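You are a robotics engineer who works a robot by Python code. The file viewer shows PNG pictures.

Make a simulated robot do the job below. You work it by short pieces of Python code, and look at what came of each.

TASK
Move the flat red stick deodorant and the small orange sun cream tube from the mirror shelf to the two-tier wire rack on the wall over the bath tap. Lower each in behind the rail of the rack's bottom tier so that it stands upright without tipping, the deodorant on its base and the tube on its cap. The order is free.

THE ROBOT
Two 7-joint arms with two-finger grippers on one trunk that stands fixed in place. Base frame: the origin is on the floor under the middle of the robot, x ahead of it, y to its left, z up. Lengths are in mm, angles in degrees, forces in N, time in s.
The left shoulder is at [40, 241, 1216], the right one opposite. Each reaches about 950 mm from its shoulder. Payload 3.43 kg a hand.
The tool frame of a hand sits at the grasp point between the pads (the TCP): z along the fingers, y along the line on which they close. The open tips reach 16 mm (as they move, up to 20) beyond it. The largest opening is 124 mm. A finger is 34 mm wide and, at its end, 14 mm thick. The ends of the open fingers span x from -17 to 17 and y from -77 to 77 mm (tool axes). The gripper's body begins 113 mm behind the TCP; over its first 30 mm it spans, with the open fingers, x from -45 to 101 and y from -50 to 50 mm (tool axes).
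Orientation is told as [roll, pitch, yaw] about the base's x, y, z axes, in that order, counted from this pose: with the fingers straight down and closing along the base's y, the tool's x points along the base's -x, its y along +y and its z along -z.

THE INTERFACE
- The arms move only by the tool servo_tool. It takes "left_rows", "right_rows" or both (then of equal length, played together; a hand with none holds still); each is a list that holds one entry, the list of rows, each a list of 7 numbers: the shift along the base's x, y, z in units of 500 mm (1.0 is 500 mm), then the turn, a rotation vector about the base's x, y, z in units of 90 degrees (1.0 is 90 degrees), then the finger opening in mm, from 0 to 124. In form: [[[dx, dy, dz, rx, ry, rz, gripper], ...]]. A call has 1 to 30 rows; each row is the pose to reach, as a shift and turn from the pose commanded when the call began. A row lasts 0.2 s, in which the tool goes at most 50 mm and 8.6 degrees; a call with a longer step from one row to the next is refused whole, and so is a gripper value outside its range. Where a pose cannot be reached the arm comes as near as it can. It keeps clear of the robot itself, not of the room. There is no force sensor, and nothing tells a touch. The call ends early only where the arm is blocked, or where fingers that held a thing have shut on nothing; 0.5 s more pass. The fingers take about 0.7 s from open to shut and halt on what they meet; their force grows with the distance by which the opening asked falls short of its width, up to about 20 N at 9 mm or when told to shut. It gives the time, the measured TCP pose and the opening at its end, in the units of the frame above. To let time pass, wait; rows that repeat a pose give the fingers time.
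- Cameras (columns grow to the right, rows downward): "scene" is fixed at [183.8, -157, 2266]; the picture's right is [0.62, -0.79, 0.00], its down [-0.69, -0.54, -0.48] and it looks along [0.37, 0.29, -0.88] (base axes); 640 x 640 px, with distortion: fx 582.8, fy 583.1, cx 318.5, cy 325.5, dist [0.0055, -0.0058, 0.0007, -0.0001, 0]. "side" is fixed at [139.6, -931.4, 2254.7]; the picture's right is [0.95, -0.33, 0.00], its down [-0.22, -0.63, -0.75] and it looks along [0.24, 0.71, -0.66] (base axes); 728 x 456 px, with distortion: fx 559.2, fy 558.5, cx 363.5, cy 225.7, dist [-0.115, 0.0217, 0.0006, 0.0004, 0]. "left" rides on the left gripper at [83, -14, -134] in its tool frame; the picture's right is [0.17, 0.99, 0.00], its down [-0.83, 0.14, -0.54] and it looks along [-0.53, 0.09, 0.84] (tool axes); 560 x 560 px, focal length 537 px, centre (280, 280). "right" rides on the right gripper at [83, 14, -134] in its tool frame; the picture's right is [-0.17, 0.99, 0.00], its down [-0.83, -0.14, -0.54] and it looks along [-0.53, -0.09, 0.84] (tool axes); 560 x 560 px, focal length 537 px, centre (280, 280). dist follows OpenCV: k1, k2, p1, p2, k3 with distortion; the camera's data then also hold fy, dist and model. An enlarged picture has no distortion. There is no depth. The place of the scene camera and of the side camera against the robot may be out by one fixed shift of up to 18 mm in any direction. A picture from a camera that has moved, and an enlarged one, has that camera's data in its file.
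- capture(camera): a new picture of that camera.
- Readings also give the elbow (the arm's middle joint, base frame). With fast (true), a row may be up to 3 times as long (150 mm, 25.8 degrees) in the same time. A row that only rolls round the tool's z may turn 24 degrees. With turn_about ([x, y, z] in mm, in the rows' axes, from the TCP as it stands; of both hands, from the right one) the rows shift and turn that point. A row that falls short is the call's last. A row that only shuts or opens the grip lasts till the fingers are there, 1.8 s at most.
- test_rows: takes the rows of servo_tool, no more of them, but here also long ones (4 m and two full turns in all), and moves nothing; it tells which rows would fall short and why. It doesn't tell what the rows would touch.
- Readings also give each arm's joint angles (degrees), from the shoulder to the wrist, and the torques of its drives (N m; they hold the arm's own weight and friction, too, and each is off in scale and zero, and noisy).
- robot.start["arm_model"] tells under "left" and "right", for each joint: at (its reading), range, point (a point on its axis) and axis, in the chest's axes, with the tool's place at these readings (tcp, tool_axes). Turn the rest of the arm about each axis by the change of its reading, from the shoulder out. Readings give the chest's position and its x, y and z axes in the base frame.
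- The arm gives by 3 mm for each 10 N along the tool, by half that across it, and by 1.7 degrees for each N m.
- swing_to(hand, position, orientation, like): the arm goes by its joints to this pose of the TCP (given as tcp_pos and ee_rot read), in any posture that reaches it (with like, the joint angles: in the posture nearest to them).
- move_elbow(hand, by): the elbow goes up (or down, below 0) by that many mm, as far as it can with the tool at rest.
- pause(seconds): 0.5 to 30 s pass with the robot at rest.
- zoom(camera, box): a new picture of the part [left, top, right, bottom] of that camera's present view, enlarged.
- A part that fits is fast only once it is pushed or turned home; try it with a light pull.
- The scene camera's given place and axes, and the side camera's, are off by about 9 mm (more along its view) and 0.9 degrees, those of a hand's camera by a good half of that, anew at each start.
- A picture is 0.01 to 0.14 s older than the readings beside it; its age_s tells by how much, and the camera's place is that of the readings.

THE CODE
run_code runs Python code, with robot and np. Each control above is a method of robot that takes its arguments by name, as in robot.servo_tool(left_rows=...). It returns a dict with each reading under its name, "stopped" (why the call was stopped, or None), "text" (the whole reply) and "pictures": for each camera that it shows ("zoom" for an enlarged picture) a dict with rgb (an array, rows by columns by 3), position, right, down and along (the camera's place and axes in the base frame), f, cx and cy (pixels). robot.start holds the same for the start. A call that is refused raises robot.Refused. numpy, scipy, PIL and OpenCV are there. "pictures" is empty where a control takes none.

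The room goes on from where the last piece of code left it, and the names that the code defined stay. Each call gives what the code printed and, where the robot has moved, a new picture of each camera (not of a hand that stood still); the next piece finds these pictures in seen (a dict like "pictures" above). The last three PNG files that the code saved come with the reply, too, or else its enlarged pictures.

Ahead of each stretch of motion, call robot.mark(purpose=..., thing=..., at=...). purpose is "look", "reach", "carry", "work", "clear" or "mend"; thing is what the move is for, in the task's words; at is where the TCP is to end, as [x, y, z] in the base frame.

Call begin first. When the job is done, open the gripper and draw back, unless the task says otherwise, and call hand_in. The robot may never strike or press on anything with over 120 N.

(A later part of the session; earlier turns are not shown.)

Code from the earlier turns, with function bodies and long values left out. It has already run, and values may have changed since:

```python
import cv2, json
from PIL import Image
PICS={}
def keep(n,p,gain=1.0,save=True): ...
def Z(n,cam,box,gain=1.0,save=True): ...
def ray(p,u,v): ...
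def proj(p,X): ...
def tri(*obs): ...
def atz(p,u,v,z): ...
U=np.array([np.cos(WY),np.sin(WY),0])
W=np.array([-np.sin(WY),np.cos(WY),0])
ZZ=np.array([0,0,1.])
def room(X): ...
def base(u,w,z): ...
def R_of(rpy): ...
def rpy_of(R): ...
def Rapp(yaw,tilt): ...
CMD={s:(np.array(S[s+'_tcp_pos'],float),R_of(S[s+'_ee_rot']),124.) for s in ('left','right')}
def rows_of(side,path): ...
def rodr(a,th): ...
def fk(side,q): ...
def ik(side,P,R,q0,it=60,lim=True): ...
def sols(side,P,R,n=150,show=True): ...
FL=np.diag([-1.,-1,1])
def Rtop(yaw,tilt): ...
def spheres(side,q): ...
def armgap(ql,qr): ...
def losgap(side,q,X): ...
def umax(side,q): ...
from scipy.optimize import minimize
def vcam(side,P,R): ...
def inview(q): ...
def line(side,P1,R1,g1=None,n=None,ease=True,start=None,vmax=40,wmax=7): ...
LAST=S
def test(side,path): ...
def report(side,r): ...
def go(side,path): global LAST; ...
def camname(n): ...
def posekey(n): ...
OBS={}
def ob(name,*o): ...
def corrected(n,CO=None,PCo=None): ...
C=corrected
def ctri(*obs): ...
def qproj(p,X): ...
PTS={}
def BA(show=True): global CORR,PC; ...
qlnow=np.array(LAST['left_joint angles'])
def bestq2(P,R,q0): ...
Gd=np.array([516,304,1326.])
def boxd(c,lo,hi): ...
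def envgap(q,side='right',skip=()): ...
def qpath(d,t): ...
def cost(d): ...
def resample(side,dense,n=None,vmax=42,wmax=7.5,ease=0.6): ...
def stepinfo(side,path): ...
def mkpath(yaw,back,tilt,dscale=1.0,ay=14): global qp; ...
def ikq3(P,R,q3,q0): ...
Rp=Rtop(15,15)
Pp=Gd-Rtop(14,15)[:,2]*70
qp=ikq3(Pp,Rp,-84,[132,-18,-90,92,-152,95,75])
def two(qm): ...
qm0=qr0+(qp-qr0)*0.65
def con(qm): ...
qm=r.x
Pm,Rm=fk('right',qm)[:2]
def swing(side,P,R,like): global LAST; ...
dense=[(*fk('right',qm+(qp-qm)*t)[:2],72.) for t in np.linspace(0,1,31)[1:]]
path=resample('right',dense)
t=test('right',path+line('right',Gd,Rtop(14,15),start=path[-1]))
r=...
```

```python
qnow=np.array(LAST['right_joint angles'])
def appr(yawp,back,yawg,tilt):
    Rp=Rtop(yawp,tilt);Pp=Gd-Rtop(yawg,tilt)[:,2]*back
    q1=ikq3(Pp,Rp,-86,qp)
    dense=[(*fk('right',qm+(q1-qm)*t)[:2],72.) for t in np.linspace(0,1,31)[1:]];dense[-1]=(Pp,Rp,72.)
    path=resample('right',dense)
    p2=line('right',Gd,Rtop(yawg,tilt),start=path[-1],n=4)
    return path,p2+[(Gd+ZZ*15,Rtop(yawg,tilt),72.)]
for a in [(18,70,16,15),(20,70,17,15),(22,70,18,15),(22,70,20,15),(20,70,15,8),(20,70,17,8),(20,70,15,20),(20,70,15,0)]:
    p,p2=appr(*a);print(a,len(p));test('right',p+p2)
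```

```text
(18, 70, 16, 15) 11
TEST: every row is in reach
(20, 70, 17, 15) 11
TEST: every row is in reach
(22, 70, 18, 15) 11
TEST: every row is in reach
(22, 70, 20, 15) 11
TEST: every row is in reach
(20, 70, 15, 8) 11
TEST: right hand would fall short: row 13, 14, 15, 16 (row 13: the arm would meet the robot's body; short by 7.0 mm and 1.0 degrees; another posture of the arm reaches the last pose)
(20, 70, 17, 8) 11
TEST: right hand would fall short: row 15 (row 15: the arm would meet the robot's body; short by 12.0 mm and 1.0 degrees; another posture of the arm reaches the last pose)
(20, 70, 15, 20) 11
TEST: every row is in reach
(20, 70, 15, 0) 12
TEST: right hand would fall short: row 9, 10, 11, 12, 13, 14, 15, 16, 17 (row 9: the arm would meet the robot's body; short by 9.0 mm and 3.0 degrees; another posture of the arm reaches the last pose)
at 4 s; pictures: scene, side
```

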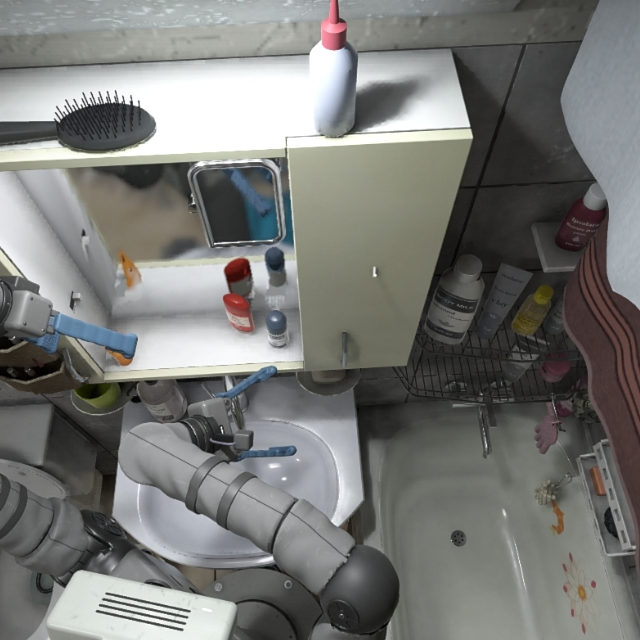

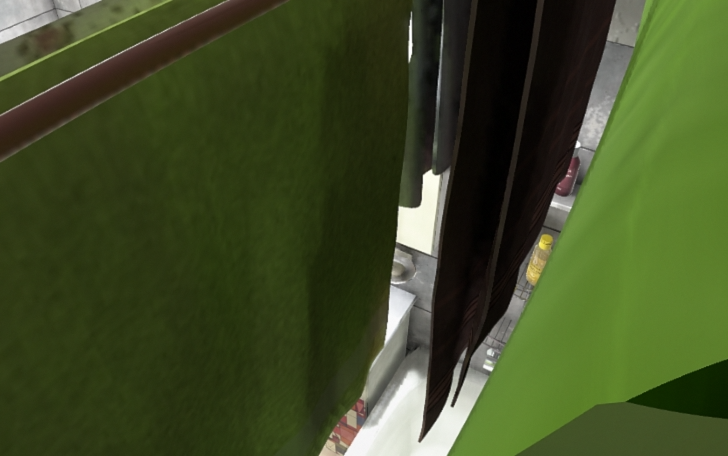

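```python
for n,uv in {'w2b':(230,332),'w3b':(231,283),'w4b':(235,233),'w5b':(240,183),'w6b':(243,135),'w7b':(247,87),'w8b':(252,39),'w2f':(470,273),'w4f':(494,162),'w5f':(505,107)}.items(): ob(n,('r1a',*uv))
ob('w1b',('r1a',224,383),('r0b',396,213))
ob('railwall',('r1a',162,437),('r0b',490,222));ob('rimwall',('r1a',222,484),('r0b',473,160))
ob('shR',('r1b',362,100));ob('flower',('r1b',85,403));ob('shRf',('r1b',437,98))
ob('overflow',('r1',399,502))
ob('r50',('r1b',140,413),('l0a',201,171),('l1b',216,162),('z4',408,416))
BA()
print('top',ctri(('z4',180,140),('l0a',413,442),('l1b',298,482)),'rollon',ctri(('z4',412,235),('l0a',166,395),('l1b',85,338)))
```

```text
shR [ 534.3  161.1 1246.4] room [ 508.9 -229.  1246.4] [2.2, 0.2, 0.9, 1.0]
shRf [ 521.8  151.1 1245.7] room [ 493.  -228.3 1245.7] [2.5, 2.2, 0.9, 0.9]
shL [ 279.7  452.2 1245.3] room [ 507.8  157.8 1245.3] [0.6, 0.3]
drop [ 502.   299.5 1291.1] room [ 575.4 -103.3 1291.1] [0.5, 1.9, 1.4]
50g [ 503.   299.5 1270.9] room [ 576.1 -104.  1270.9] [1.5, 0.3, 1.1]
flower [ 520.3  219.7 1270.3] room [ 536.8 -175.5 1270.3] [0.5, 0.4, 0.4, 0.0]
crimpA [ 302.7  435.  1334. ] room [ 513.9  129.7 1334. ] [1.1, 0.5]
crimpB [ 343.7  442.8 1335.1] room [ 549.9  108.7 1335.1] [0.2, 0.1]
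tdrop [ 326.7  429.  1292.7] room [ 528.   109.4 1292.7] [0.1, 0.1]
w2b [811.8  42.2 939.9] room [ 640.4 -500.7  939.9] [0.5, 1.1, 1.3]
w2f [741.2 -19.  940.8] room [ 546.9 -500.6  940.8] [0.5, 1.3, 1.5]
w3b [825.8  28.4 940.2] room [ 641.8 -520.4  940.2] [0.7, 0.6, 0.7]
w3f [751.2 -35.7 942.2] room [ 543.6 -519.8  942.2] [0.1, 0.1]
w4b [838.4  13.6 941. ] room [ 641.6 -539.7  941. ] [0.4, 0.3, 0.2]
w4f [762.1 -53.  940.8] room [ 540.4 -540.   940.8] [0.8, 1.0, 1.3]
w5b [851.1  -1.8 940.8] room [ 641.1 -559.7  940.8] [0.8, 0.3, 0.7]
w5f [772.9 -70.1 940.3] room [ 537.3 -559.9  940.3] [0.8, 0.8, 0.5]
w6b [864.6 -16.3 940.7] room [ 641.8 -579.5  940.7] [0.4, 0.2, 0.2]
w6f [782.5 -87.  942.3] room [ 533.5 -579.   942.3] [0.1, 0.1]
w7b [877.2 -31.1 940.9] room [ 641.6 -599.   940.9] [0.8, 0.4, 0.3]
w8b [889.8 -46.6 941. ] room [ 641.  -618.9  941. ] [0.6, 1.3, 0.6]
cab [ 654.5   -0.3 1232.9] room [ 493.7 -429.6 1232.9] [0.8, 1.0]
t2f [ 738.   -19.9 1187.9] room [ 543.9 -499.2 1187.9] [0.2, 0.2]
t3f [ 748.8  -36.8 1187.5] room [ 541.  -519.  1187.5] [0.1, 0.1]
t4f [ 759.2  -53.8 1187.5] room [ 537.7 -538.7 1187.5] [0.5, 0.7]
t5f [ 770.6  -70.9 1186.3] room [ 535.  -559.1 1186.3] [0.9, 1.2]
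75cond [ 907.7 -177.7  978.2] room [ 568.4 -729.6  978.2] [0.1, 0.1]
condL [ 902.3 -140.8 1153.9] room [ 588.6 -698.3 1153.9] [0.5, 0.4]
condR [ 929.8 -203.9 1142.9] room [ 567.9 -763.9 1142.9] [0.4, 0.4]
drain [ 679.4 -328.4  271. ] room [ 297.3 -693.6  271. ] [0.8, 1.1]
overflow [393.2 307.9 864.5] room [498.8 -25.5 864.5] [0.3, 0.7, 0.8]
labTR [ 515.   276.7 1319.6] room [ 570.2 -129.1 1319.6] [0.7, 1.0, 0.6]
labTL [ 504.9  325.3 1317.6] room [ 594.4  -85.7 1317.6] [1.4, 2.3, 8.3]
labBR [ 515.   276.7 1281.2] room [ 570.2 -129.1 1281.2] [0.5, 0.2, 0.7]
labBL [ 504.9  324.7 1280.9] room [ 594.1  -86.1 1280.9] [0.2, 0.2]
w1b [797.7  58.1 942.4] room [ 640.1 -479.5  942.4] [0.1, 0.1]
railwall [770.2  86.1 981.2] room [ 637.7 -440.3  981.2] [0.0, 0.0]
rimwall [769.7  86.  942.8] room [ 637.3 -440.1  942.8] [0.2, 0.3]
r50 [ 519.6  219.5 1259.8] room [ 536.2 -175.2 1259.8] [0.3, 1.3, 1.0, 0.8]
{'scene': [3.82, 1.48, -14.79, -0.02, -0.35, 0.44], 'side': [0.0, 0.0, -0.0, 0.0, 0.0, 0.0], 'left': [-3.67, 1.65, 1.16, -0.43, -0.32, 0.05], 'right': [-1.01, 1.88, 0.27, 0.22, 0.24, -0.51]}
top (array([ 519. ,  305. , 1354.2]), [0.5, 1.9, 1.7]) rollon (array([ 541.1,  228.2, 1341.8]), [1.0, 0.7, 1.7])
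at 4 s; pictures: none, as the robot has not moved
```

```python
Gd=np.array([518,304.5,1326.])
p,p2=appr(18,70,16,15);stepinfo('right',p)
t=test('right',p+p2)
if 'every row' in t['text']:
    robot.mark(purpose='reach',thing='flat red stick deodorant',at=Gd.tolist())
    r=go('right',p)
```

```text
rows 11 max step 21.6 6.8
TEST: every row is in reach
t 6.4 stopped None | tcp [452.4, 285.2, 1344.3] room [ 528.5  -81.6 1344.3] rot [0.1, 75.1, -161.9] open 71.6 
 q [136.8, -15.5, -90.8, 93.0, -150.9, 97.2, 72.6] elbow [277.2, -114.3, 1467.2] 
 tq [13.2, 12.9, 6.45, -5.28, -1.56, -0.47, -0.22]
 err [-0.6 -0.7  0.2] [ 0.01 -0.1   0.  ]
at 6 s; pictures: scene, right, side
```

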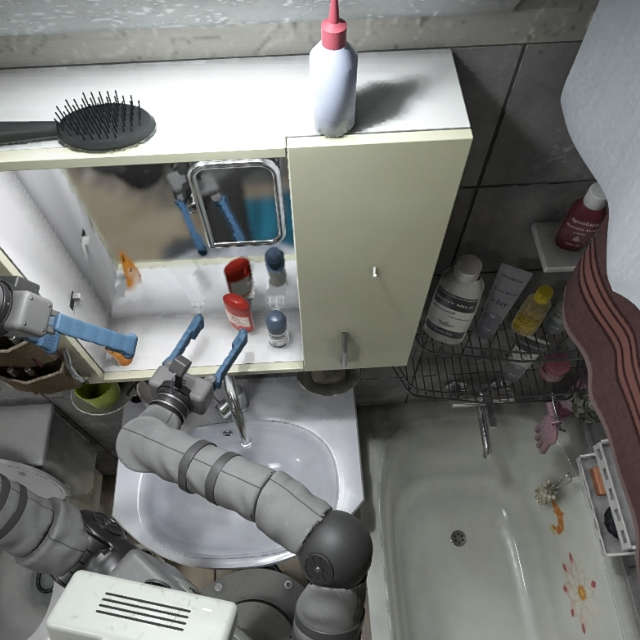

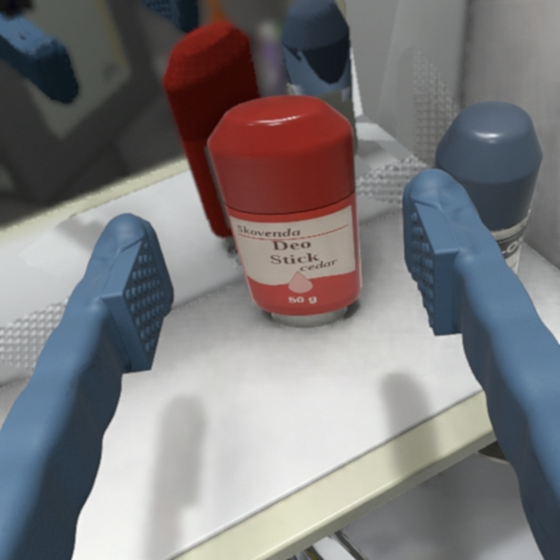

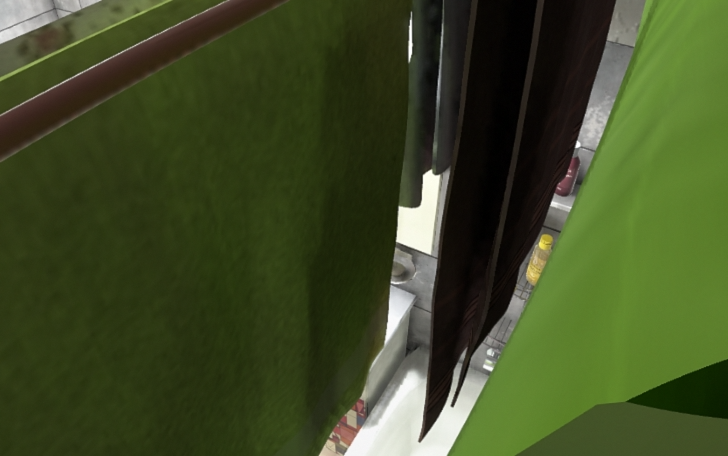

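```python
keep('r2',seen['right'],save=False);keep('sc3',seen['scene'],save=False)
POSE={'r2':(np.array(LAST['right_tcp_pos']),R_of(LAST['right_ee_rot']),LAST['right_opening'])}
Z('r2a','right',[215,180,375,340],1.2)
Z('l1c','left',[90,0,370,280],1.2)
Z('z10','scene',[170,275,300,405],1.0)
for n in('drop','50g','labTR','labTL','labBR','labBL'):print(n,np.round(proj(C('r2a'),PTS[n]),1))
```

```text
drop [293.2 314.2]
50g [314.7 413.9]
labTR [484.5  78.6]
labTL [ 60.7 122.9]
labBR [500.1 310.8]
labBL [124.8 333. ]
at 6 s; pictures: r2a.png, l1c.png, z10.png
```

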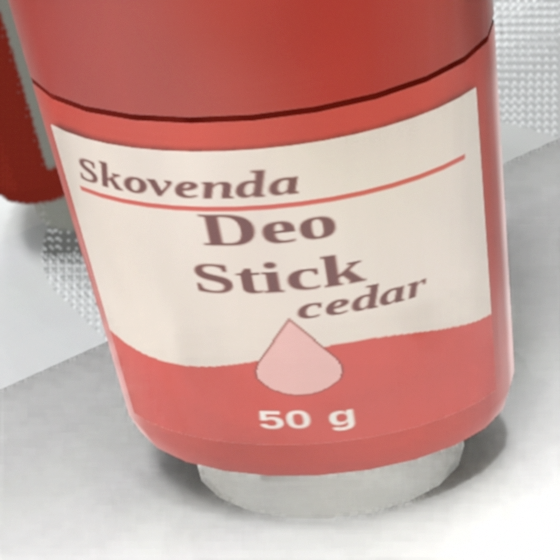

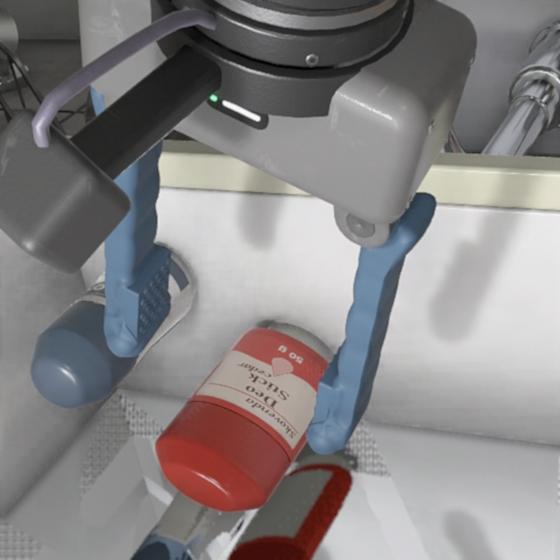

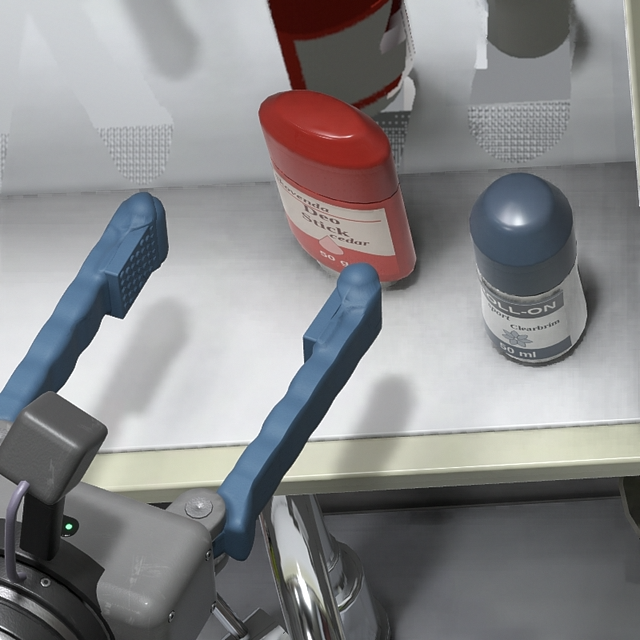

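```python
for n,uv in {'drop':(290,319),'50g':(308,418),'labTR':(476,88),'labTL':(52,125),'labBR':(490,315),'labBL':(113,332)}.items(): ob(n,('r2a',*uv))
del OBS['labTL']['z4']
ob('padL2',('r2',151,369),('z10',123,318));ob('padR2',('r2',437,334),('z10',303,339),('l1c',171,250))
BA(False)
P,R,_=POSE['r2']
for n in('padL2','padR2'):print(n,np.round(R.T@(PTS[n]-P),1))
for n in('drop','50g','labTR','labTL','labBR','labBL','shR','w5b'):print(n,np.round(PTS[n],1))
for a,b in(('labTR','labTL'),('labBR','labBL')):
    d=PTS[b]-PTS[a];print(np.linalg.norm(d),np.degrees(np.arctan2(d[1],d[0]))-90)
zc=PTS['labTR'][2]+3.5
a=np.array([np.cos(np.radians(12)),np.sin(np.radians(12)),0]);b=np.cross(ZZ,a)
for uv in [(32,78),(70,101),(140,117),(210,120),(280,116),(380,96),(460,60),(493,25)]:
    X=atz(C('r2a'),*uv,zc)-Gd;print('cap line',round(X@a,1),round(X@b,1))
for uv in [(201,482),(230,506),(280,516),(330,516),(400,506),(445,482),(463,455)]:
    X=atz(C('r2a'),*uv,1245)-Gd;print('base',round(X@a,1),round(X@b,1))
print('top',ctri(('z4',180,140),('l0a',413,442),('l1b',298,482),('r2',276,111)))
```

```text
{'scene': [5.06, 1.1, -13.82, -0.01, -0.41, 0.35], 'side': [-0.0, -0.0, -0.0, 0.0, 0.0, -0.0], 'left': [-3.7, 2.04, 1.63, -0.4, -0.17, -0.1], 'right': [-1.39, 1.45, 1.07, 0.14, 0.31, -0.67]}
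padL2 [ -4.2 -34.3 -30.2]
padR2 [ -3.6  37.5 -30.4]
drop [ 503.2  300.5 1289.2]
50g [ 504.1  300.8 1268.9]
labTR [ 516.3  278.1 1317.4]
labTL [ 506.7  327.4 1315.6]
labBR [ 516.2  278.2 1279.3]
labBL [ 504.2  325.9 1281.6]
shR [ 535.7  162.  1244.7]
w5b [852.4  -0.7 939.5]
50.318782592021606 11.044815241883995
49.22853384937674 14.041274334833815
cap line -3.9 26.4
cap line -8.6 21.1
cap line -12.3 12.5
cap line -13.7 4.3
cap line -13.9 -3.7
cap line -11.6 -14.8
cap line -6.4 -23.8
cap line -0.6 -27.7
base -5.6 18.2
base -10.2 13.6
base -12.4 6.2
base -12.7 -1.0
base -11.3 -10.9
base -7.4 -17.3
base -2.5 -20.0
top (array([ 519.2,  305.5, 1354.7]), [1.1, 0.9, 3.0, 2.2])
at 6 s; pictures: none, as the robot has not moved
```

```python
Rg=Rtop(15.5,15);Pg=Gd+4*a+0.8*b
p=line('right',Pg,Rg,n=5);stepinfo('right',p)
t=test('right',p+[(Pg+ZZ*15,Rg,72.)])
if 'every row' not in t['text']:
    Rg=Rtop(17,15);p=line('right',Pg,Rg,n=5);t=test('right',p+[(Pg+ZZ*15,Rg,72.)])
if 'every row' in t['text']:
    robot.mark(purpose='reach',thing='flat red stick deodorant',at=Pg.tolist())
    r=go('right',p)
    if not r['stopped'] and np.linalg.norm(np.array(r['right_tcp_pos'])-Pg)<3:
        r=go('right',[(Pg,Rg,40.)])
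```

```text
rows 5 max step 20.1 0.7
TEST: every row is in reach
t 8.0 stopped None | tcp [521.3, 306.1, 1325.5] room [ 594.2 -111.  1325.5] rot [0.2, 74.6, -164.3] open 71.6 
 q [125.0, -19.3, -90.3, 80.8, -160.5, 97.5, 64.1] elbow [315.5, -90.5, 1407.2] 
 tq [15.83, 10.76, 7.12, -4.84, -1.56, -0.61, -0.14]
 err [-0.4 -0.  -0.5] [-0.16  0.37  0.01]
t 8.7 stopped None | tcp [521.5, 306.0, 1325.5] room [ 594.3 -111.2 1325.5] rot [0.4, 74.8, -164.2] open 52.1 
 q [125.0, -19.2, -90.3, 80.8, -160.5, 97.5, 64.1] elbow [315.5, -90.5, 1407.2] 
 tq [16.6, 9.44, 7.24, -4.62, -1.42, -0.54, -0.14]
 err [-0.2 -0.1 -0.5] [-0.15  0.16 -0.09]
at 9 s; pictures: scene, right, side
```

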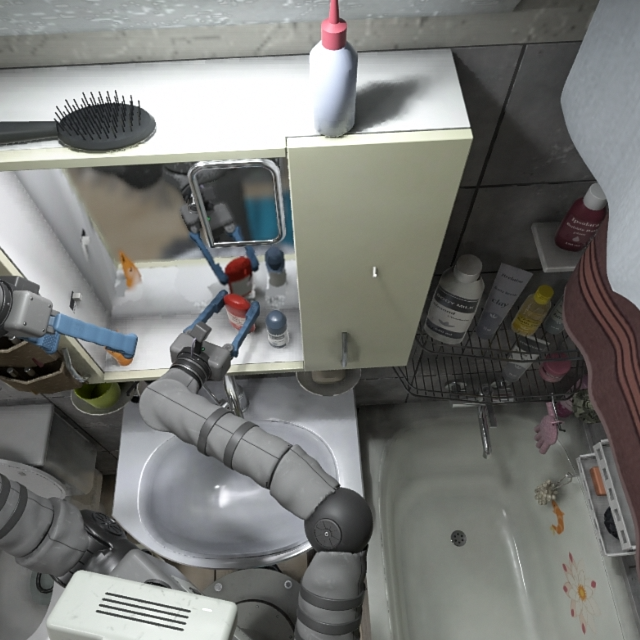

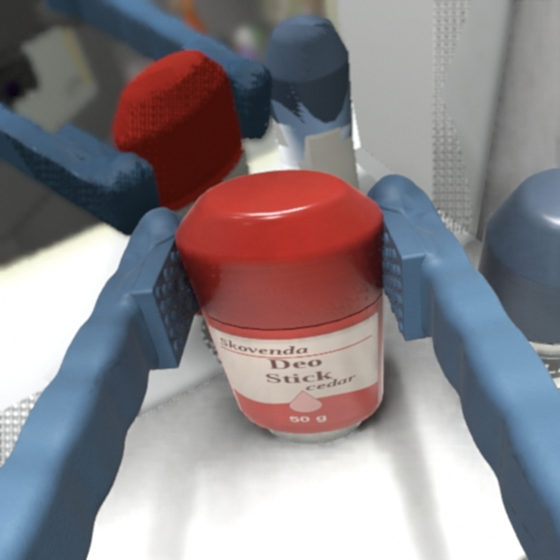

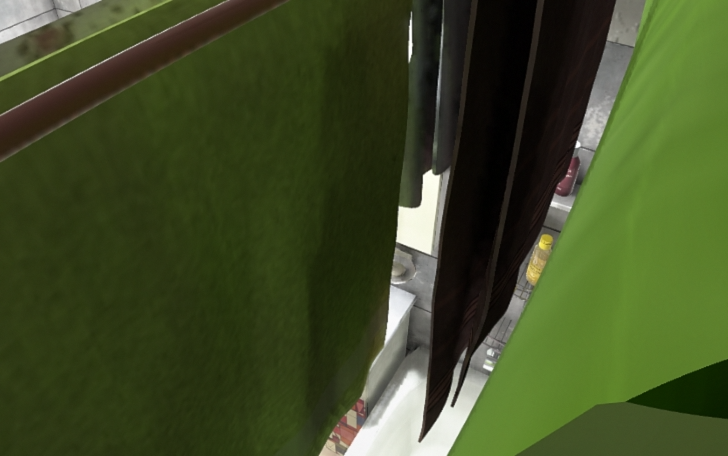

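```python
keep('r3',seen['right'],save=False)
POSE['r3']=(np.array(LAST['right_tcp_pos']),R_of(LAST['right_ee_rot']),LAST['right_opening'])
Z('r3a','right',[200,270,400,470],1.2)
for n in('drop','50g','labTR','labTL','labBR','labBL'):print(n,np.round(proj(C('r3a'),PTS[n]),1))
from scipy.interpolate import PchipInterpolator, CubicSpline
def via(side,wps,g,start=None,n=None,**k):
    # wps: (u,w,z,yaw,tilt); first entry is the present pose
    A=np.array(wps,float);s=np.r_[0,np.cumsum(np.linalg.norm(np.diff(A[:,:3],axis=0),axis=1)**0.8)]
    f=PchipInterpolator(s,A);dense=[(base(*x[:3]),Rtop(x[3],x[4]),g) for x in f(np.linspace(0,s[-1],201)[1:])]
    return resample(side,dense,n=n,**k)
def sim(path,q0=None,every=2):
    q=np.array(LAST['right_joint angles'] if q0 is None else q0,float)
    for i,(P,R,g) in enumerate(path):
        q,e=ik('right',P,R,q)
        if i%every==0 or i==len(path)-1: print(i,room(P),np.round(q),round(e,3),'env',round(envgap(q)[0]),envgap(q)[1],'arm',round(armgap(qlnow,q)),np.round(fk('right',q)[2][3]))
    return q
def here(): P=CMD['right'][0];return [P@U,P@W,P[2]]
h=here()
wps=[(*h,15.5,15),(h[0]-8,h[1]+3,h[2]+14,17,15),(520,-98,1348,27,15),(435,-140,1335,38,15),(395,-290,1240,43,15),(405,-450,1125,45,15),(440,-515,1090,45,15),(480,-530,1084,45,15)]
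pc=via('right',wps,40.);stepinfo('right',pc);sim(pc);t=test('right',pc)
```

```text
drop [285.2 334.5]
50g [303.7 411.8]
labTR [493.3 108.6]
labTL [ 18.9 148.1]
labBR [497.4 306.5]
labBL [ 93.1 332.5]
rows 19 max step 40.9 5.9
0 [ 589.8 -109.2 1337.1] [ 126.  -18.  -89.   82. -160.   97.   63.] 0.0 env -22 rollon arm 78 [ 314.  -96. 1413.]
2 [ 525.2  -98.1 1347.9] [ 126.   -8.  -85.  100. -160.   96.   65.] 0.0 env 5 rollon arm 85 [ 327. -159. 1430.]
4 [ 450.1 -125.4 1339.9] [ 123.    7.  -81.  120. -159.   93.   65.] 0.0 env 33 cab arm 132 [ 346. -252. 1419.]
6 [ 412.5 -188.7 1308.4] [ 115.   21.  -81.  132. -160.   85.   63.] 0.0 env 38 handle arm 216 [ 356. -344. 1371.]
8 [ 397.4 -255.4 1263.6] [ 107.   34.  -83.  137. -162.   74.   60.] 0.0 env 44 handle arm 300 [ 346. -421. 1310.]
10 [ 395.4 -322.6 1217. ] [  98.   45.  -85.  136. -162.   59.   57.] 0.0 env 68 cab arm 380 [ 317. -480. 1255.]
12 [ 398.7 -388.  1167.8] [  90.   53.  -87.  131. -160.   43.   54.] 0.0 env 83 cab arm 459 [ 285. -515. 1218.]
14 [ 405.9 -455.3 1121.9] [  86.   57.  -90.  121. -155.   27.   51.] 0.0 env 109 dish arm 463 [ 265. -531. 1200.]
16 [ 443.8 -517.6 1088.9] [  87.   53.  -97.  106. -147.   13.   48.] 0.0 env 104 dish arm 460 [ 287. -513. 1201.]
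18 [ 480. -530. 1084.] [  89.   47. -100.   98. -143.    9.   48.] 0.0 env 98 dish arm 455 [ 312. -487. 1206.]
TEST: every row is in reach
at 9 s; pictures: scene, side, r3a.png
```

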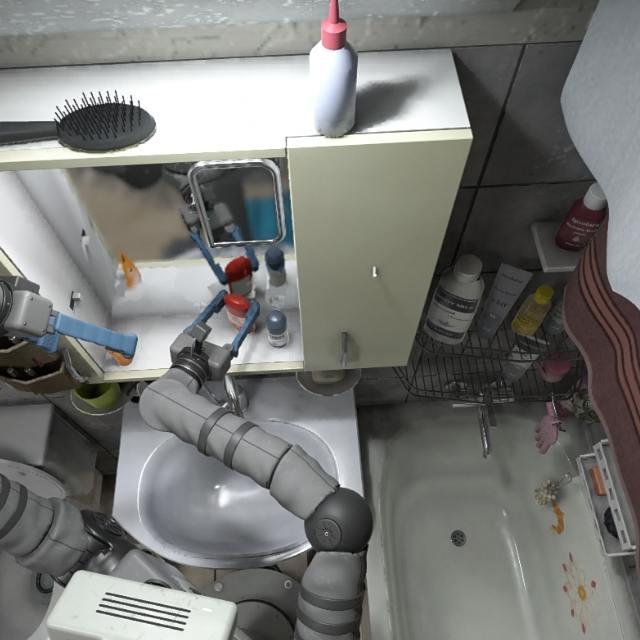

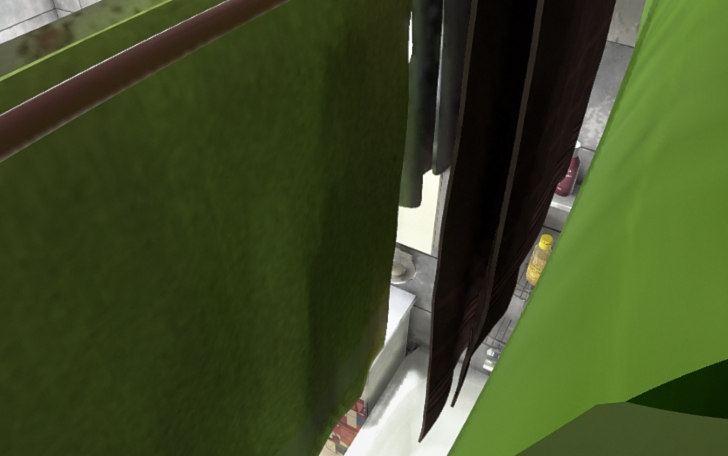

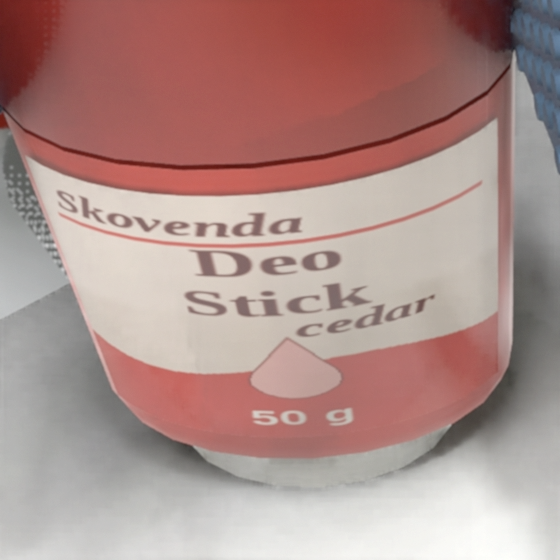

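```python
def rr(n,u,v):
    c,d=ray(C(n),u,v);return np.array([c@U,c@W,c[2]]),np.array([d@U,d@W,d[2]])
for lab,n,uv in [('rod','s_side',(0,137)),('rod','s_side',(265,0)),('green far edge','s_side',(410,20)),('green far edge','s_side',(397,230)),('green far corner','s_side',(386,340)),('green bottom','s_side',(362,400)),('green bottom','s_side',(315,455)),('grey','s_side',(400,207)),('grey','s_side',(420,207)),('grey','s_side',(438,175)),('red','s_side',(420,441)),('red','s_side',(453,405)),('red','s_side',(490,335)),('red','s_side',(515,302)),('red','s_scene',(565,310)),('red','s_scene',(587,370)),('red','s_scene',(620,490)),('red','s_scene',(637,560)),('grey','s_scene',(560,100)),('grey','s_scene',(606,210)),('grey','s_scene',(610,310))]:
    c,d=rr(n,*uv);print(lab,n,uv,'du/dz',round(-d[0]/d[2],3),'dw/dz',round(-d[1]/d[2],3),[np.round(c+d*(z-c[2])/d[2]).tolist() for z in (1700,1500,1300)])
```

```text
rod s_side (0, 137) du/dz 0.75 dw/dz 1.912 [[-90.0, 266.0, 1700.0], [60.0, 649.0, 1500.0], [210.0, 1031.0, 1300.0]]
rod s_side (265, 0) du/dz 2.264 dw/dz 1.9 [[750.0, 259.0, 1700.0], [1203.0, 639.0, 1500.0], [1655.0, 1019.0, 1300.0]]
green far edge s_side (410, 20) du/dz 2.378 dw/dz 1.118 [[814.0, -175.0, 1700.0], [1289.0, 49.0, 1500.0], [1765.0, 272.0, 1300.0]]
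green far edge s_side (397, 230) du/dz 1.01 dw/dz 0.48 [[55.0, -528.0, 1700.0], [257.0, -432.0, 1500.0], [459.0, -336.0, 1300.0]]
green far corner s_side (386, 340) du/dz 0.676 dw/dz 0.333 [[-131.0, -610.0, 1700.0], [4.0, -543.0, 1500.0], [139.0, -476.0, 1300.0]]
green bottom s_side (362, 400) du/dz 0.52 dw/dz 0.304 [[-217.0, -626.0, 1700.0], [-113.0, -565.0, 1500.0], [-10.0, -505.0, 1300.0]]
green bottom s_side (315, 455) du/dz 0.374 dw/dz 0.321 [[-298.0, -617.0, 1700.0], [-224.0, -552.0, 1500.0], [-149.0, -488.0, 1300.0]]
grey s_side (400, 207) du/dz 1.101 dw/dz 0.517 [[105.0, -508.0, 1700.0], [325.0, -404.0, 1500.0], [545.0, -301.0, 1300.0]]
grey s_side (420, 207) du/dz 1.129 dw/dz 0.469 [[121.0, -535.0, 1700.0], [346.0, -441.0, 1500.0], [572.0, -347.0, 1300.0]]
grey s_side (438, 175) du/dz 1.294 dw/dz 0.487 [[212.0, -524.0, 1700.0], [471.0, -427.0, 1500.0], [730.0, -329.0, 1300.0]]
red s_side (420, 441) du/dz 0.497 dw/dz 0.163 [[-230.0, -704.0, 1700.0], [-130.0, -671.0, 1500.0], [-31.0, -639.0, 1300.0]]
red s_side (453, 405) du/dz 0.6 dw/dz 0.14 [[-173.0, -717.0, 1700.0], [-53.0, -689.0, 1500.0], [67.0, -661.0, 1300.0]]
red s_side (490, 335) du/dz 0.803 dw/dz 0.138 [[-61.0, -718.0, 1700.0], [100.0, -690.0, 1500.0], [260.0, -663.0, 1300.0]]
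red s_side (515, 302) du/dz 0.924 dw/dz 0.121 [[7.0, -728.0, 1700.0], [191.0, -704.0, 1500.0], [376.0, -679.0, 1300.0]]
red s_scene (565, 310) du/dz 0.549 dw/dz -0.504 [[345.0, -535.0, 1700.0], [455.0, -636.0, 1500.0], [565.0, -737.0, 1300.0]]
red s_scene (587, 370) du/dz 0.419 dw/dz -0.513 [[270.0, -540.0, 1700.0], [354.0, -642.0, 1500.0], [438.0, -745.0, 1300.0]]
red s_scene (620, 490) du/dz 0.199 dw/dz -0.509 [[143.0, -538.0, 1700.0], [183.0, -639.0, 1500.0], [223.0, -741.0, 1300.0]]
red s_scene (637, 560) du/dz 0.089 dw/dz -0.503 [[80.0, -534.0, 1700.0], [97.0, -635.0, 1500.0], [115.0, -736.0, 1300.0]]
grey s_scene (560, 100) du/dz 1.136 dw/dz -0.641 [[684.0, -614.0, 1700.0], [912.0, -742.0, 1500.0], [1139.0, -870.0, 1300.0]]
grey s_scene (606, 210) du/dz 0.791 dw/dz -0.655 [[485.0, -622.0, 1700.0], [643.0, -753.0, 1500.0], [802.0, -885.0, 1300.0]]
grey s_scene (610, 310) du/dz 0.544 dw/dz -0.592 [[342.0, -586.0, 1700.0], [451.0, -704.0, 1500.0], [560.0, -823.0, 1300.0]]
at 9 s; pictures: none, as the robot has not moved
```

```python
wps=[(*h,15.5,15),(h[0]-8,h[1]+3,h[2]+14,17,15),(520,-98,1348,27,15),(440,-135,1336,37,15),(400,-215,1295,41,15)]
pc=via('right',wps,40.,vmax=36);stepinfo('right',pc);q1=sim(pc);t=test('right',pc)
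Pi=base(480,-530,1084);Ri=Rtop(44,15)
for q3 in (-70,-60):
    q2=ikq3(Pi,Ri,q3,[60,35,-65,98,-140,45,0]);print(np.round(q2))
    for t in np.linspace(0,1,7):
        q=q1+(q2-q1)*t;P,R,pts,_=fk('right',q);print('  ',room(P),np.round(rpy_of(R@FL)),round(envgap(q)[0]),envgap(q)[1],room(pts[3]))
    sim([(base(u,-530,z),Ri,40) for u,z in[(520,1084),(560,1084),(590,1084),(590,1050),(590,1023)]],q2)
```

```text
rows 10 max step 34.9 5.1
0 [ 590.7 -109.6 1335.6] [ 126.  -19.  -89.   81. -160.   97.   64.] 0.0 env -22 rollon arm 80 [ 314.  -95. 1412.]
2 [ 536.9  -99.  1347.5] [ 126.  -10.  -85.   97. -160.   97.   65.] 0.0 env -5 rollon arm 86 [ 325. -148. 1428.]
4 [ 470.2 -113.5 1343.3] [ 124.    2.  -82.  115. -159.   94.   65.] 0.0 env 30 cab arm 112 [ 341. -223. 1426.]
6 [ 421.2 -158.4 1325.5] [ 119.   15.  -80.  128. -159.   89.   64.] 0.0 env 47 cab arm 179 [ 353. -306. 1397.]
8 [ 401.7 -206.  1300. ] [ 114.   25.  -81.  135. -160.   83.   63.] 0.0 env 40 handle arm 238 [ 354. -368. 1359.]
9 [ 400. -215. 1295.] [ 113.   27.  -81.  135. -160.   82.   62.] 0.0 env 40 handle arm 249 [ 353. -377. 1352.]
TEST: every row is in reach
[  68.   46.  -70.   98. -125.   25.    9.]
   [ 400. -215. 1295.] [  0. -75.  41.] 40 handle [  18.7 -516.3 1352.1]
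   [ 430.6 -249.2 1276.8] [  1. -72.  43.] 7 handle [  11.7 -535.  1309. ]
   [ 457.2 -290.9 1252.5] [  3. -70.  44.] 3 cab [  -0.2 -549.  1266.3]
   [ 477.8 -340.3 1221.6] [  5. -70.  43.] -19 cab [ -16.6 -558.3 1225.2]
   [ 490.3 -397.2 1183.3] [  7. -71.  42.] 15 cab [ -37.3 -563.1 1186.6]
   [ 492.1 -460.9 1137.3] [  6. -73.  41.] 59 cab [ -61.6 -563.9 1151.7]
   [ 480. -530. 1084.] [  0. -75.  44.] 97 dish [ -89.  -561.2 1121.2]
0 [ 520. -530. 1084.] [  70.   40.  -72.   91. -123.   24.    6.] 0.0 env 93 dish arm 450 [ 327. -451. 1123.]
2 [ 590. -530. 1084.] [  75.   29.  -75.   76. -113.   22.   -3.] 0.0 env 93 dish arm 439 [ 366. -391. 1134.]
4 [ 590. -530. 1023.] [  70.   28.  -76.   73. -109.   16.   -7.] 0.0 env 90 dish arm 438 [ 360. -384. 1105.]
[  61.   43.  -60.   98. -125.   31.    0.]
   [ 400. -215. 1295.] [  0. -75.  41.] 40 handle [  18.7 -516.3 1352.1]
   [ 429.9 -246.3 1279.7] [  1. -72.  43.] 7 handle [  14.9 -535.1 1303.7]
   [ 456.4 -286.6 1258.1] [  3. -71.  44.] 3 cab [   5.2 -548.4 1255.4]
   [ 477.4 -335.9 1228.8] [  6. -71.  43.] -20 cab [ -10.3 -556.3 1208.8]
   [ 490.5 -393.9 1190.4] [  7. -72.  42.] 8 cab [ -31. -559. 1165.]
   [ 492.5 -459.3 1142. ] [  6. -74.  42.] 55 cab [ -56.4 -557.2 1125.4]
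   [ 480. -530. 1084.] [  0. -75.  44.] 97 dish [ -85.7 -551.3 1091.1]
0 [ 520. -530. 1084.] [  64.   37.  -62.   91. -124.   31.   -2.] 0.0 env 93 dish arm 449 [ 323. -441. 1092.]
2 [ 590. -530. 1084.] [  68.   27.  -64.   76. -117.   29.  -10.] 0.0 env 93 dish arm 438 [ 361. -380. 1103.]
4 [ 590. -530. 1023.] [  64.   26.  -65.   73. -113.   23.  -15.] 0.0 env 90 dish arm 437 [ 353. -374. 1075.]
at 9 s; pictures: scene, side
```

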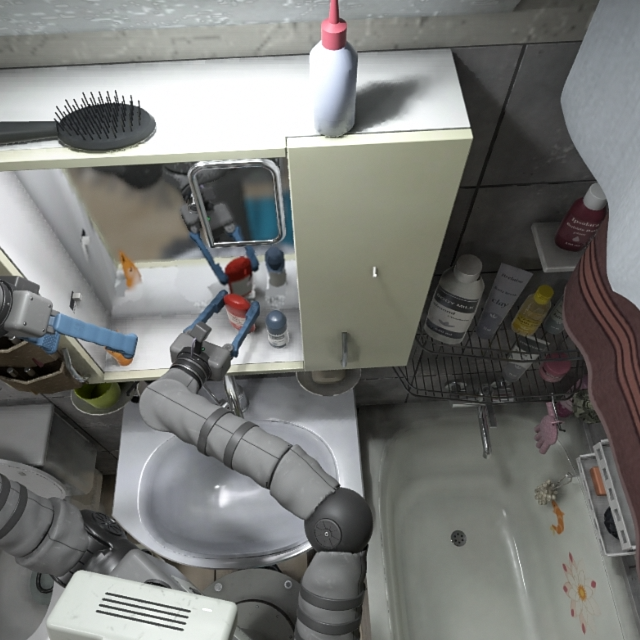

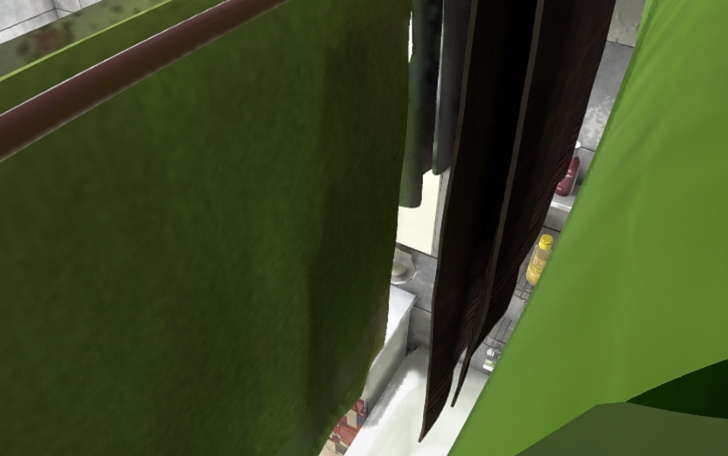

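```python
wps=[(*h,15.5,15),(h[0]-8,h[1]+3,h[2]+14,17,15),(520,-98,1348,27,15),(435,-137,1336,37,15),(392,-260,1258,42,15),(392,-385,1160,44,15)]
pc=via('right',wps,40.,vmax=38);stepinfo('right',pc);t=test('right',pc)
def swingcheck(q2,show=True):
    q1=np.array(LAST['right_joint angles']);m=1e9
    for t in np.linspace(0,1,9):
        q=q1+(q2-q1)*t;P,R,pts,_=fk('right',q);m=min(m,envgap(q)[0])
        if show:print('  ',room(P),np.round(rpy_of(R@FL)),round(envgap(q)[0]),envgap(q)[1],room(pts[3]))
    return m
if 'every row' in t['text']:
    robot.mark(purpose='carry',thing='flat red stick deodorant',at=base(592,-530,1024).tolist())
    r=go('right',pc)
    q2=ikq3(Pi,Ri,-55,[60,35,-65,98,-140,45,0])
    if not r['stopped'] and r['right_opening']>48 and swingcheck(q2)>50:
        r=swing('right',Pi,Ri,q2)
```

```text
rows 16 max step 35.6 5.2
TEST: every row is in reach
t 12.6 stopped None | tcp [549.4, -33.4, 1159.2] room [ 392.7 -385.6 1159.2] rot [0.3, 75.0, -135.9] open 52.1 
 q [88.3, 53.5, -86.7, 132.4, -163.8, 44.9, 55.0] elbow [284.5, -515.5, 1208.1] 
 tq [16.8, 0.0, 9.3, -1.0, -1.03, -0.82, -0.16]
 err [ 1.  -0.  -0.8] [-0.06 -0.05 -0.19]
   [ 392.7 -384.2 1159.5] [ -0. -75.  44.] 92 cab [-125.4 -575.5 1210.1]
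   [ 408.9 -398.8 1153.9] [ -4. -74.  48.] 86 cab [-116.7 -574.9 1195.4]
   [ 423.9 -414.  1147.8] [ -7. -74.  51.] 81 cab [-108.9 -573.4 1179.9]
   [ 437.7 -429.9 1141. ] [ -8. -73.  52.] 78 cab [-102.  -571.  1163.7]
   [ 449.9 -447.  1133.2] [ -8. -73.  53.] 78 dish [ -96.  -567.7 1146.8]
   [ 460.5 -465.4 1124. ] [ -7. -73.  52.] 73 dish [ -91.1 -563.5 1129.5]
   [ 469.3 -485.4 1113.1] [ -5. -74.  50.] 74 dish [ -87.2 -558.3 1111.7]
   [ 475.9 -506.9 1099.9] [ -3. -74.  48.] 83 dish [ -84.4 -552.1 1093.7]
   [ 480. -530. 1084.] [  0. -75.  44.] 97 dish [ -82.8 -544.9 1075.6]
t 14.4 stopped None | tcp [710.1, -84.8, 1083.8] room [ 480.3 -529.9 1083.8] rot [0.0, 75.1, -135.9] open 52.1 
 q [66.4, 45.2, -68.0, 98.5, -124.9, 25.9, 6.6] elbow [302.4, -480.2, 1116.1] 
 tq [21.33, 1.65, 10.86, 1.25, -0.42, -1.11, -0.09]
 err [ 0.1  0.3 -0.2] [ 0.07 -0.07  0.1 ]
at 14 s; pictures: scene, right, side
```

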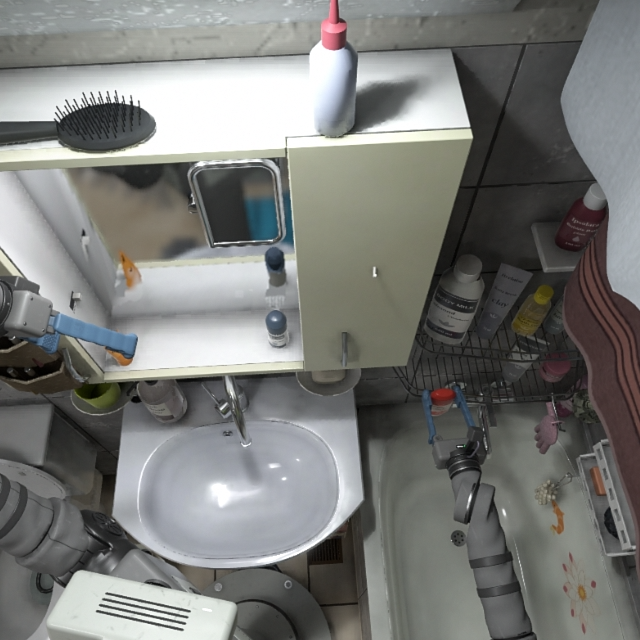

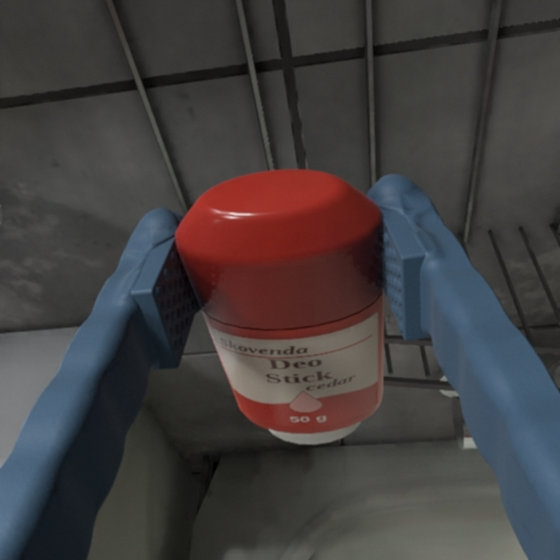

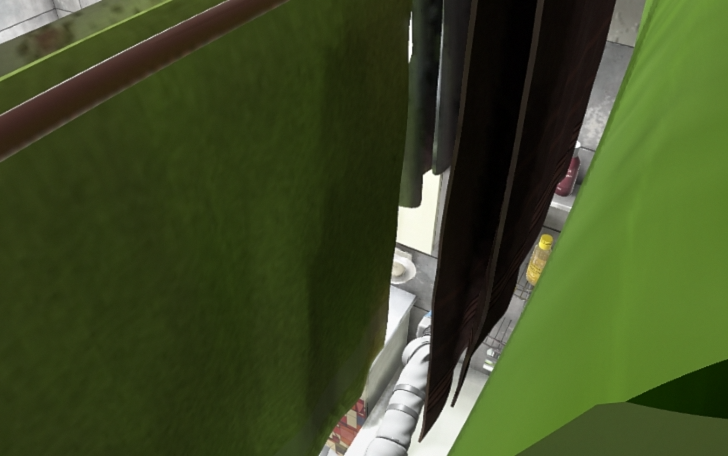

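```python
keep('r4',seen['right'],save=False)
POSE['r4']=(np.array(LAST['right_tcp_pos']),R_of(LAST['right_ee_rot']),LAST['right_opening'])
Z('r4a','right',[360,200,560,400],2.2)
Z('z11','scene',[385,340,495,450],1.8)
def overlay(n,pts=(),segs=(),gain=2.0,scale=2,out='ov.png'):
    im=(255*(PICS[n]['rgb']/255.)**(1/gain)).astype(np.uint8);im=cv2.resize(im,None,fx=scale,fy=scale,interpolation=cv2.INTER_CUBIC);p=C(n)
    f=lambda X:tuple(int(round(v)) for v in (qproj(p,np.array(X,float))*scale))
    for A,B in segs: cv2.line(im,f(A),f(B),(0,255,255),1,cv2.LINE_AA)
    for X in pts: cv2.circle(im,f(X),3,(255,255,0),1,cv2.LINE_AA)
    Image.fromarray(im).save(out)
overlay('r4',[PTS[n] for n in PTS if n[0]=='w'],[(PTS[n],PTS[n]+ZZ*200) for n in('w2b','w5b','w8b','rimwall')])
for n in PTS:
    if n[0]=='w':print(n,np.round(proj(C('r4a'),PTS[n])))
```

```text
w2b [-240.  131.]
w2f [-253.  443.]
w3b [-162.  119.]
w3f [-160.  446.]
w4b [-84. 109.]
w4f [-60. 456.]
w5b [ -2. 103.]
w5f [ 42. 463.]
w6b [79. 94.]
w6f [143. 468.]
w7b [161.  85.]
w8b [246.  79.]
w1b [-327.  133.]
at 14 s; pictures: r4a.png, z11.png, ov.png
```

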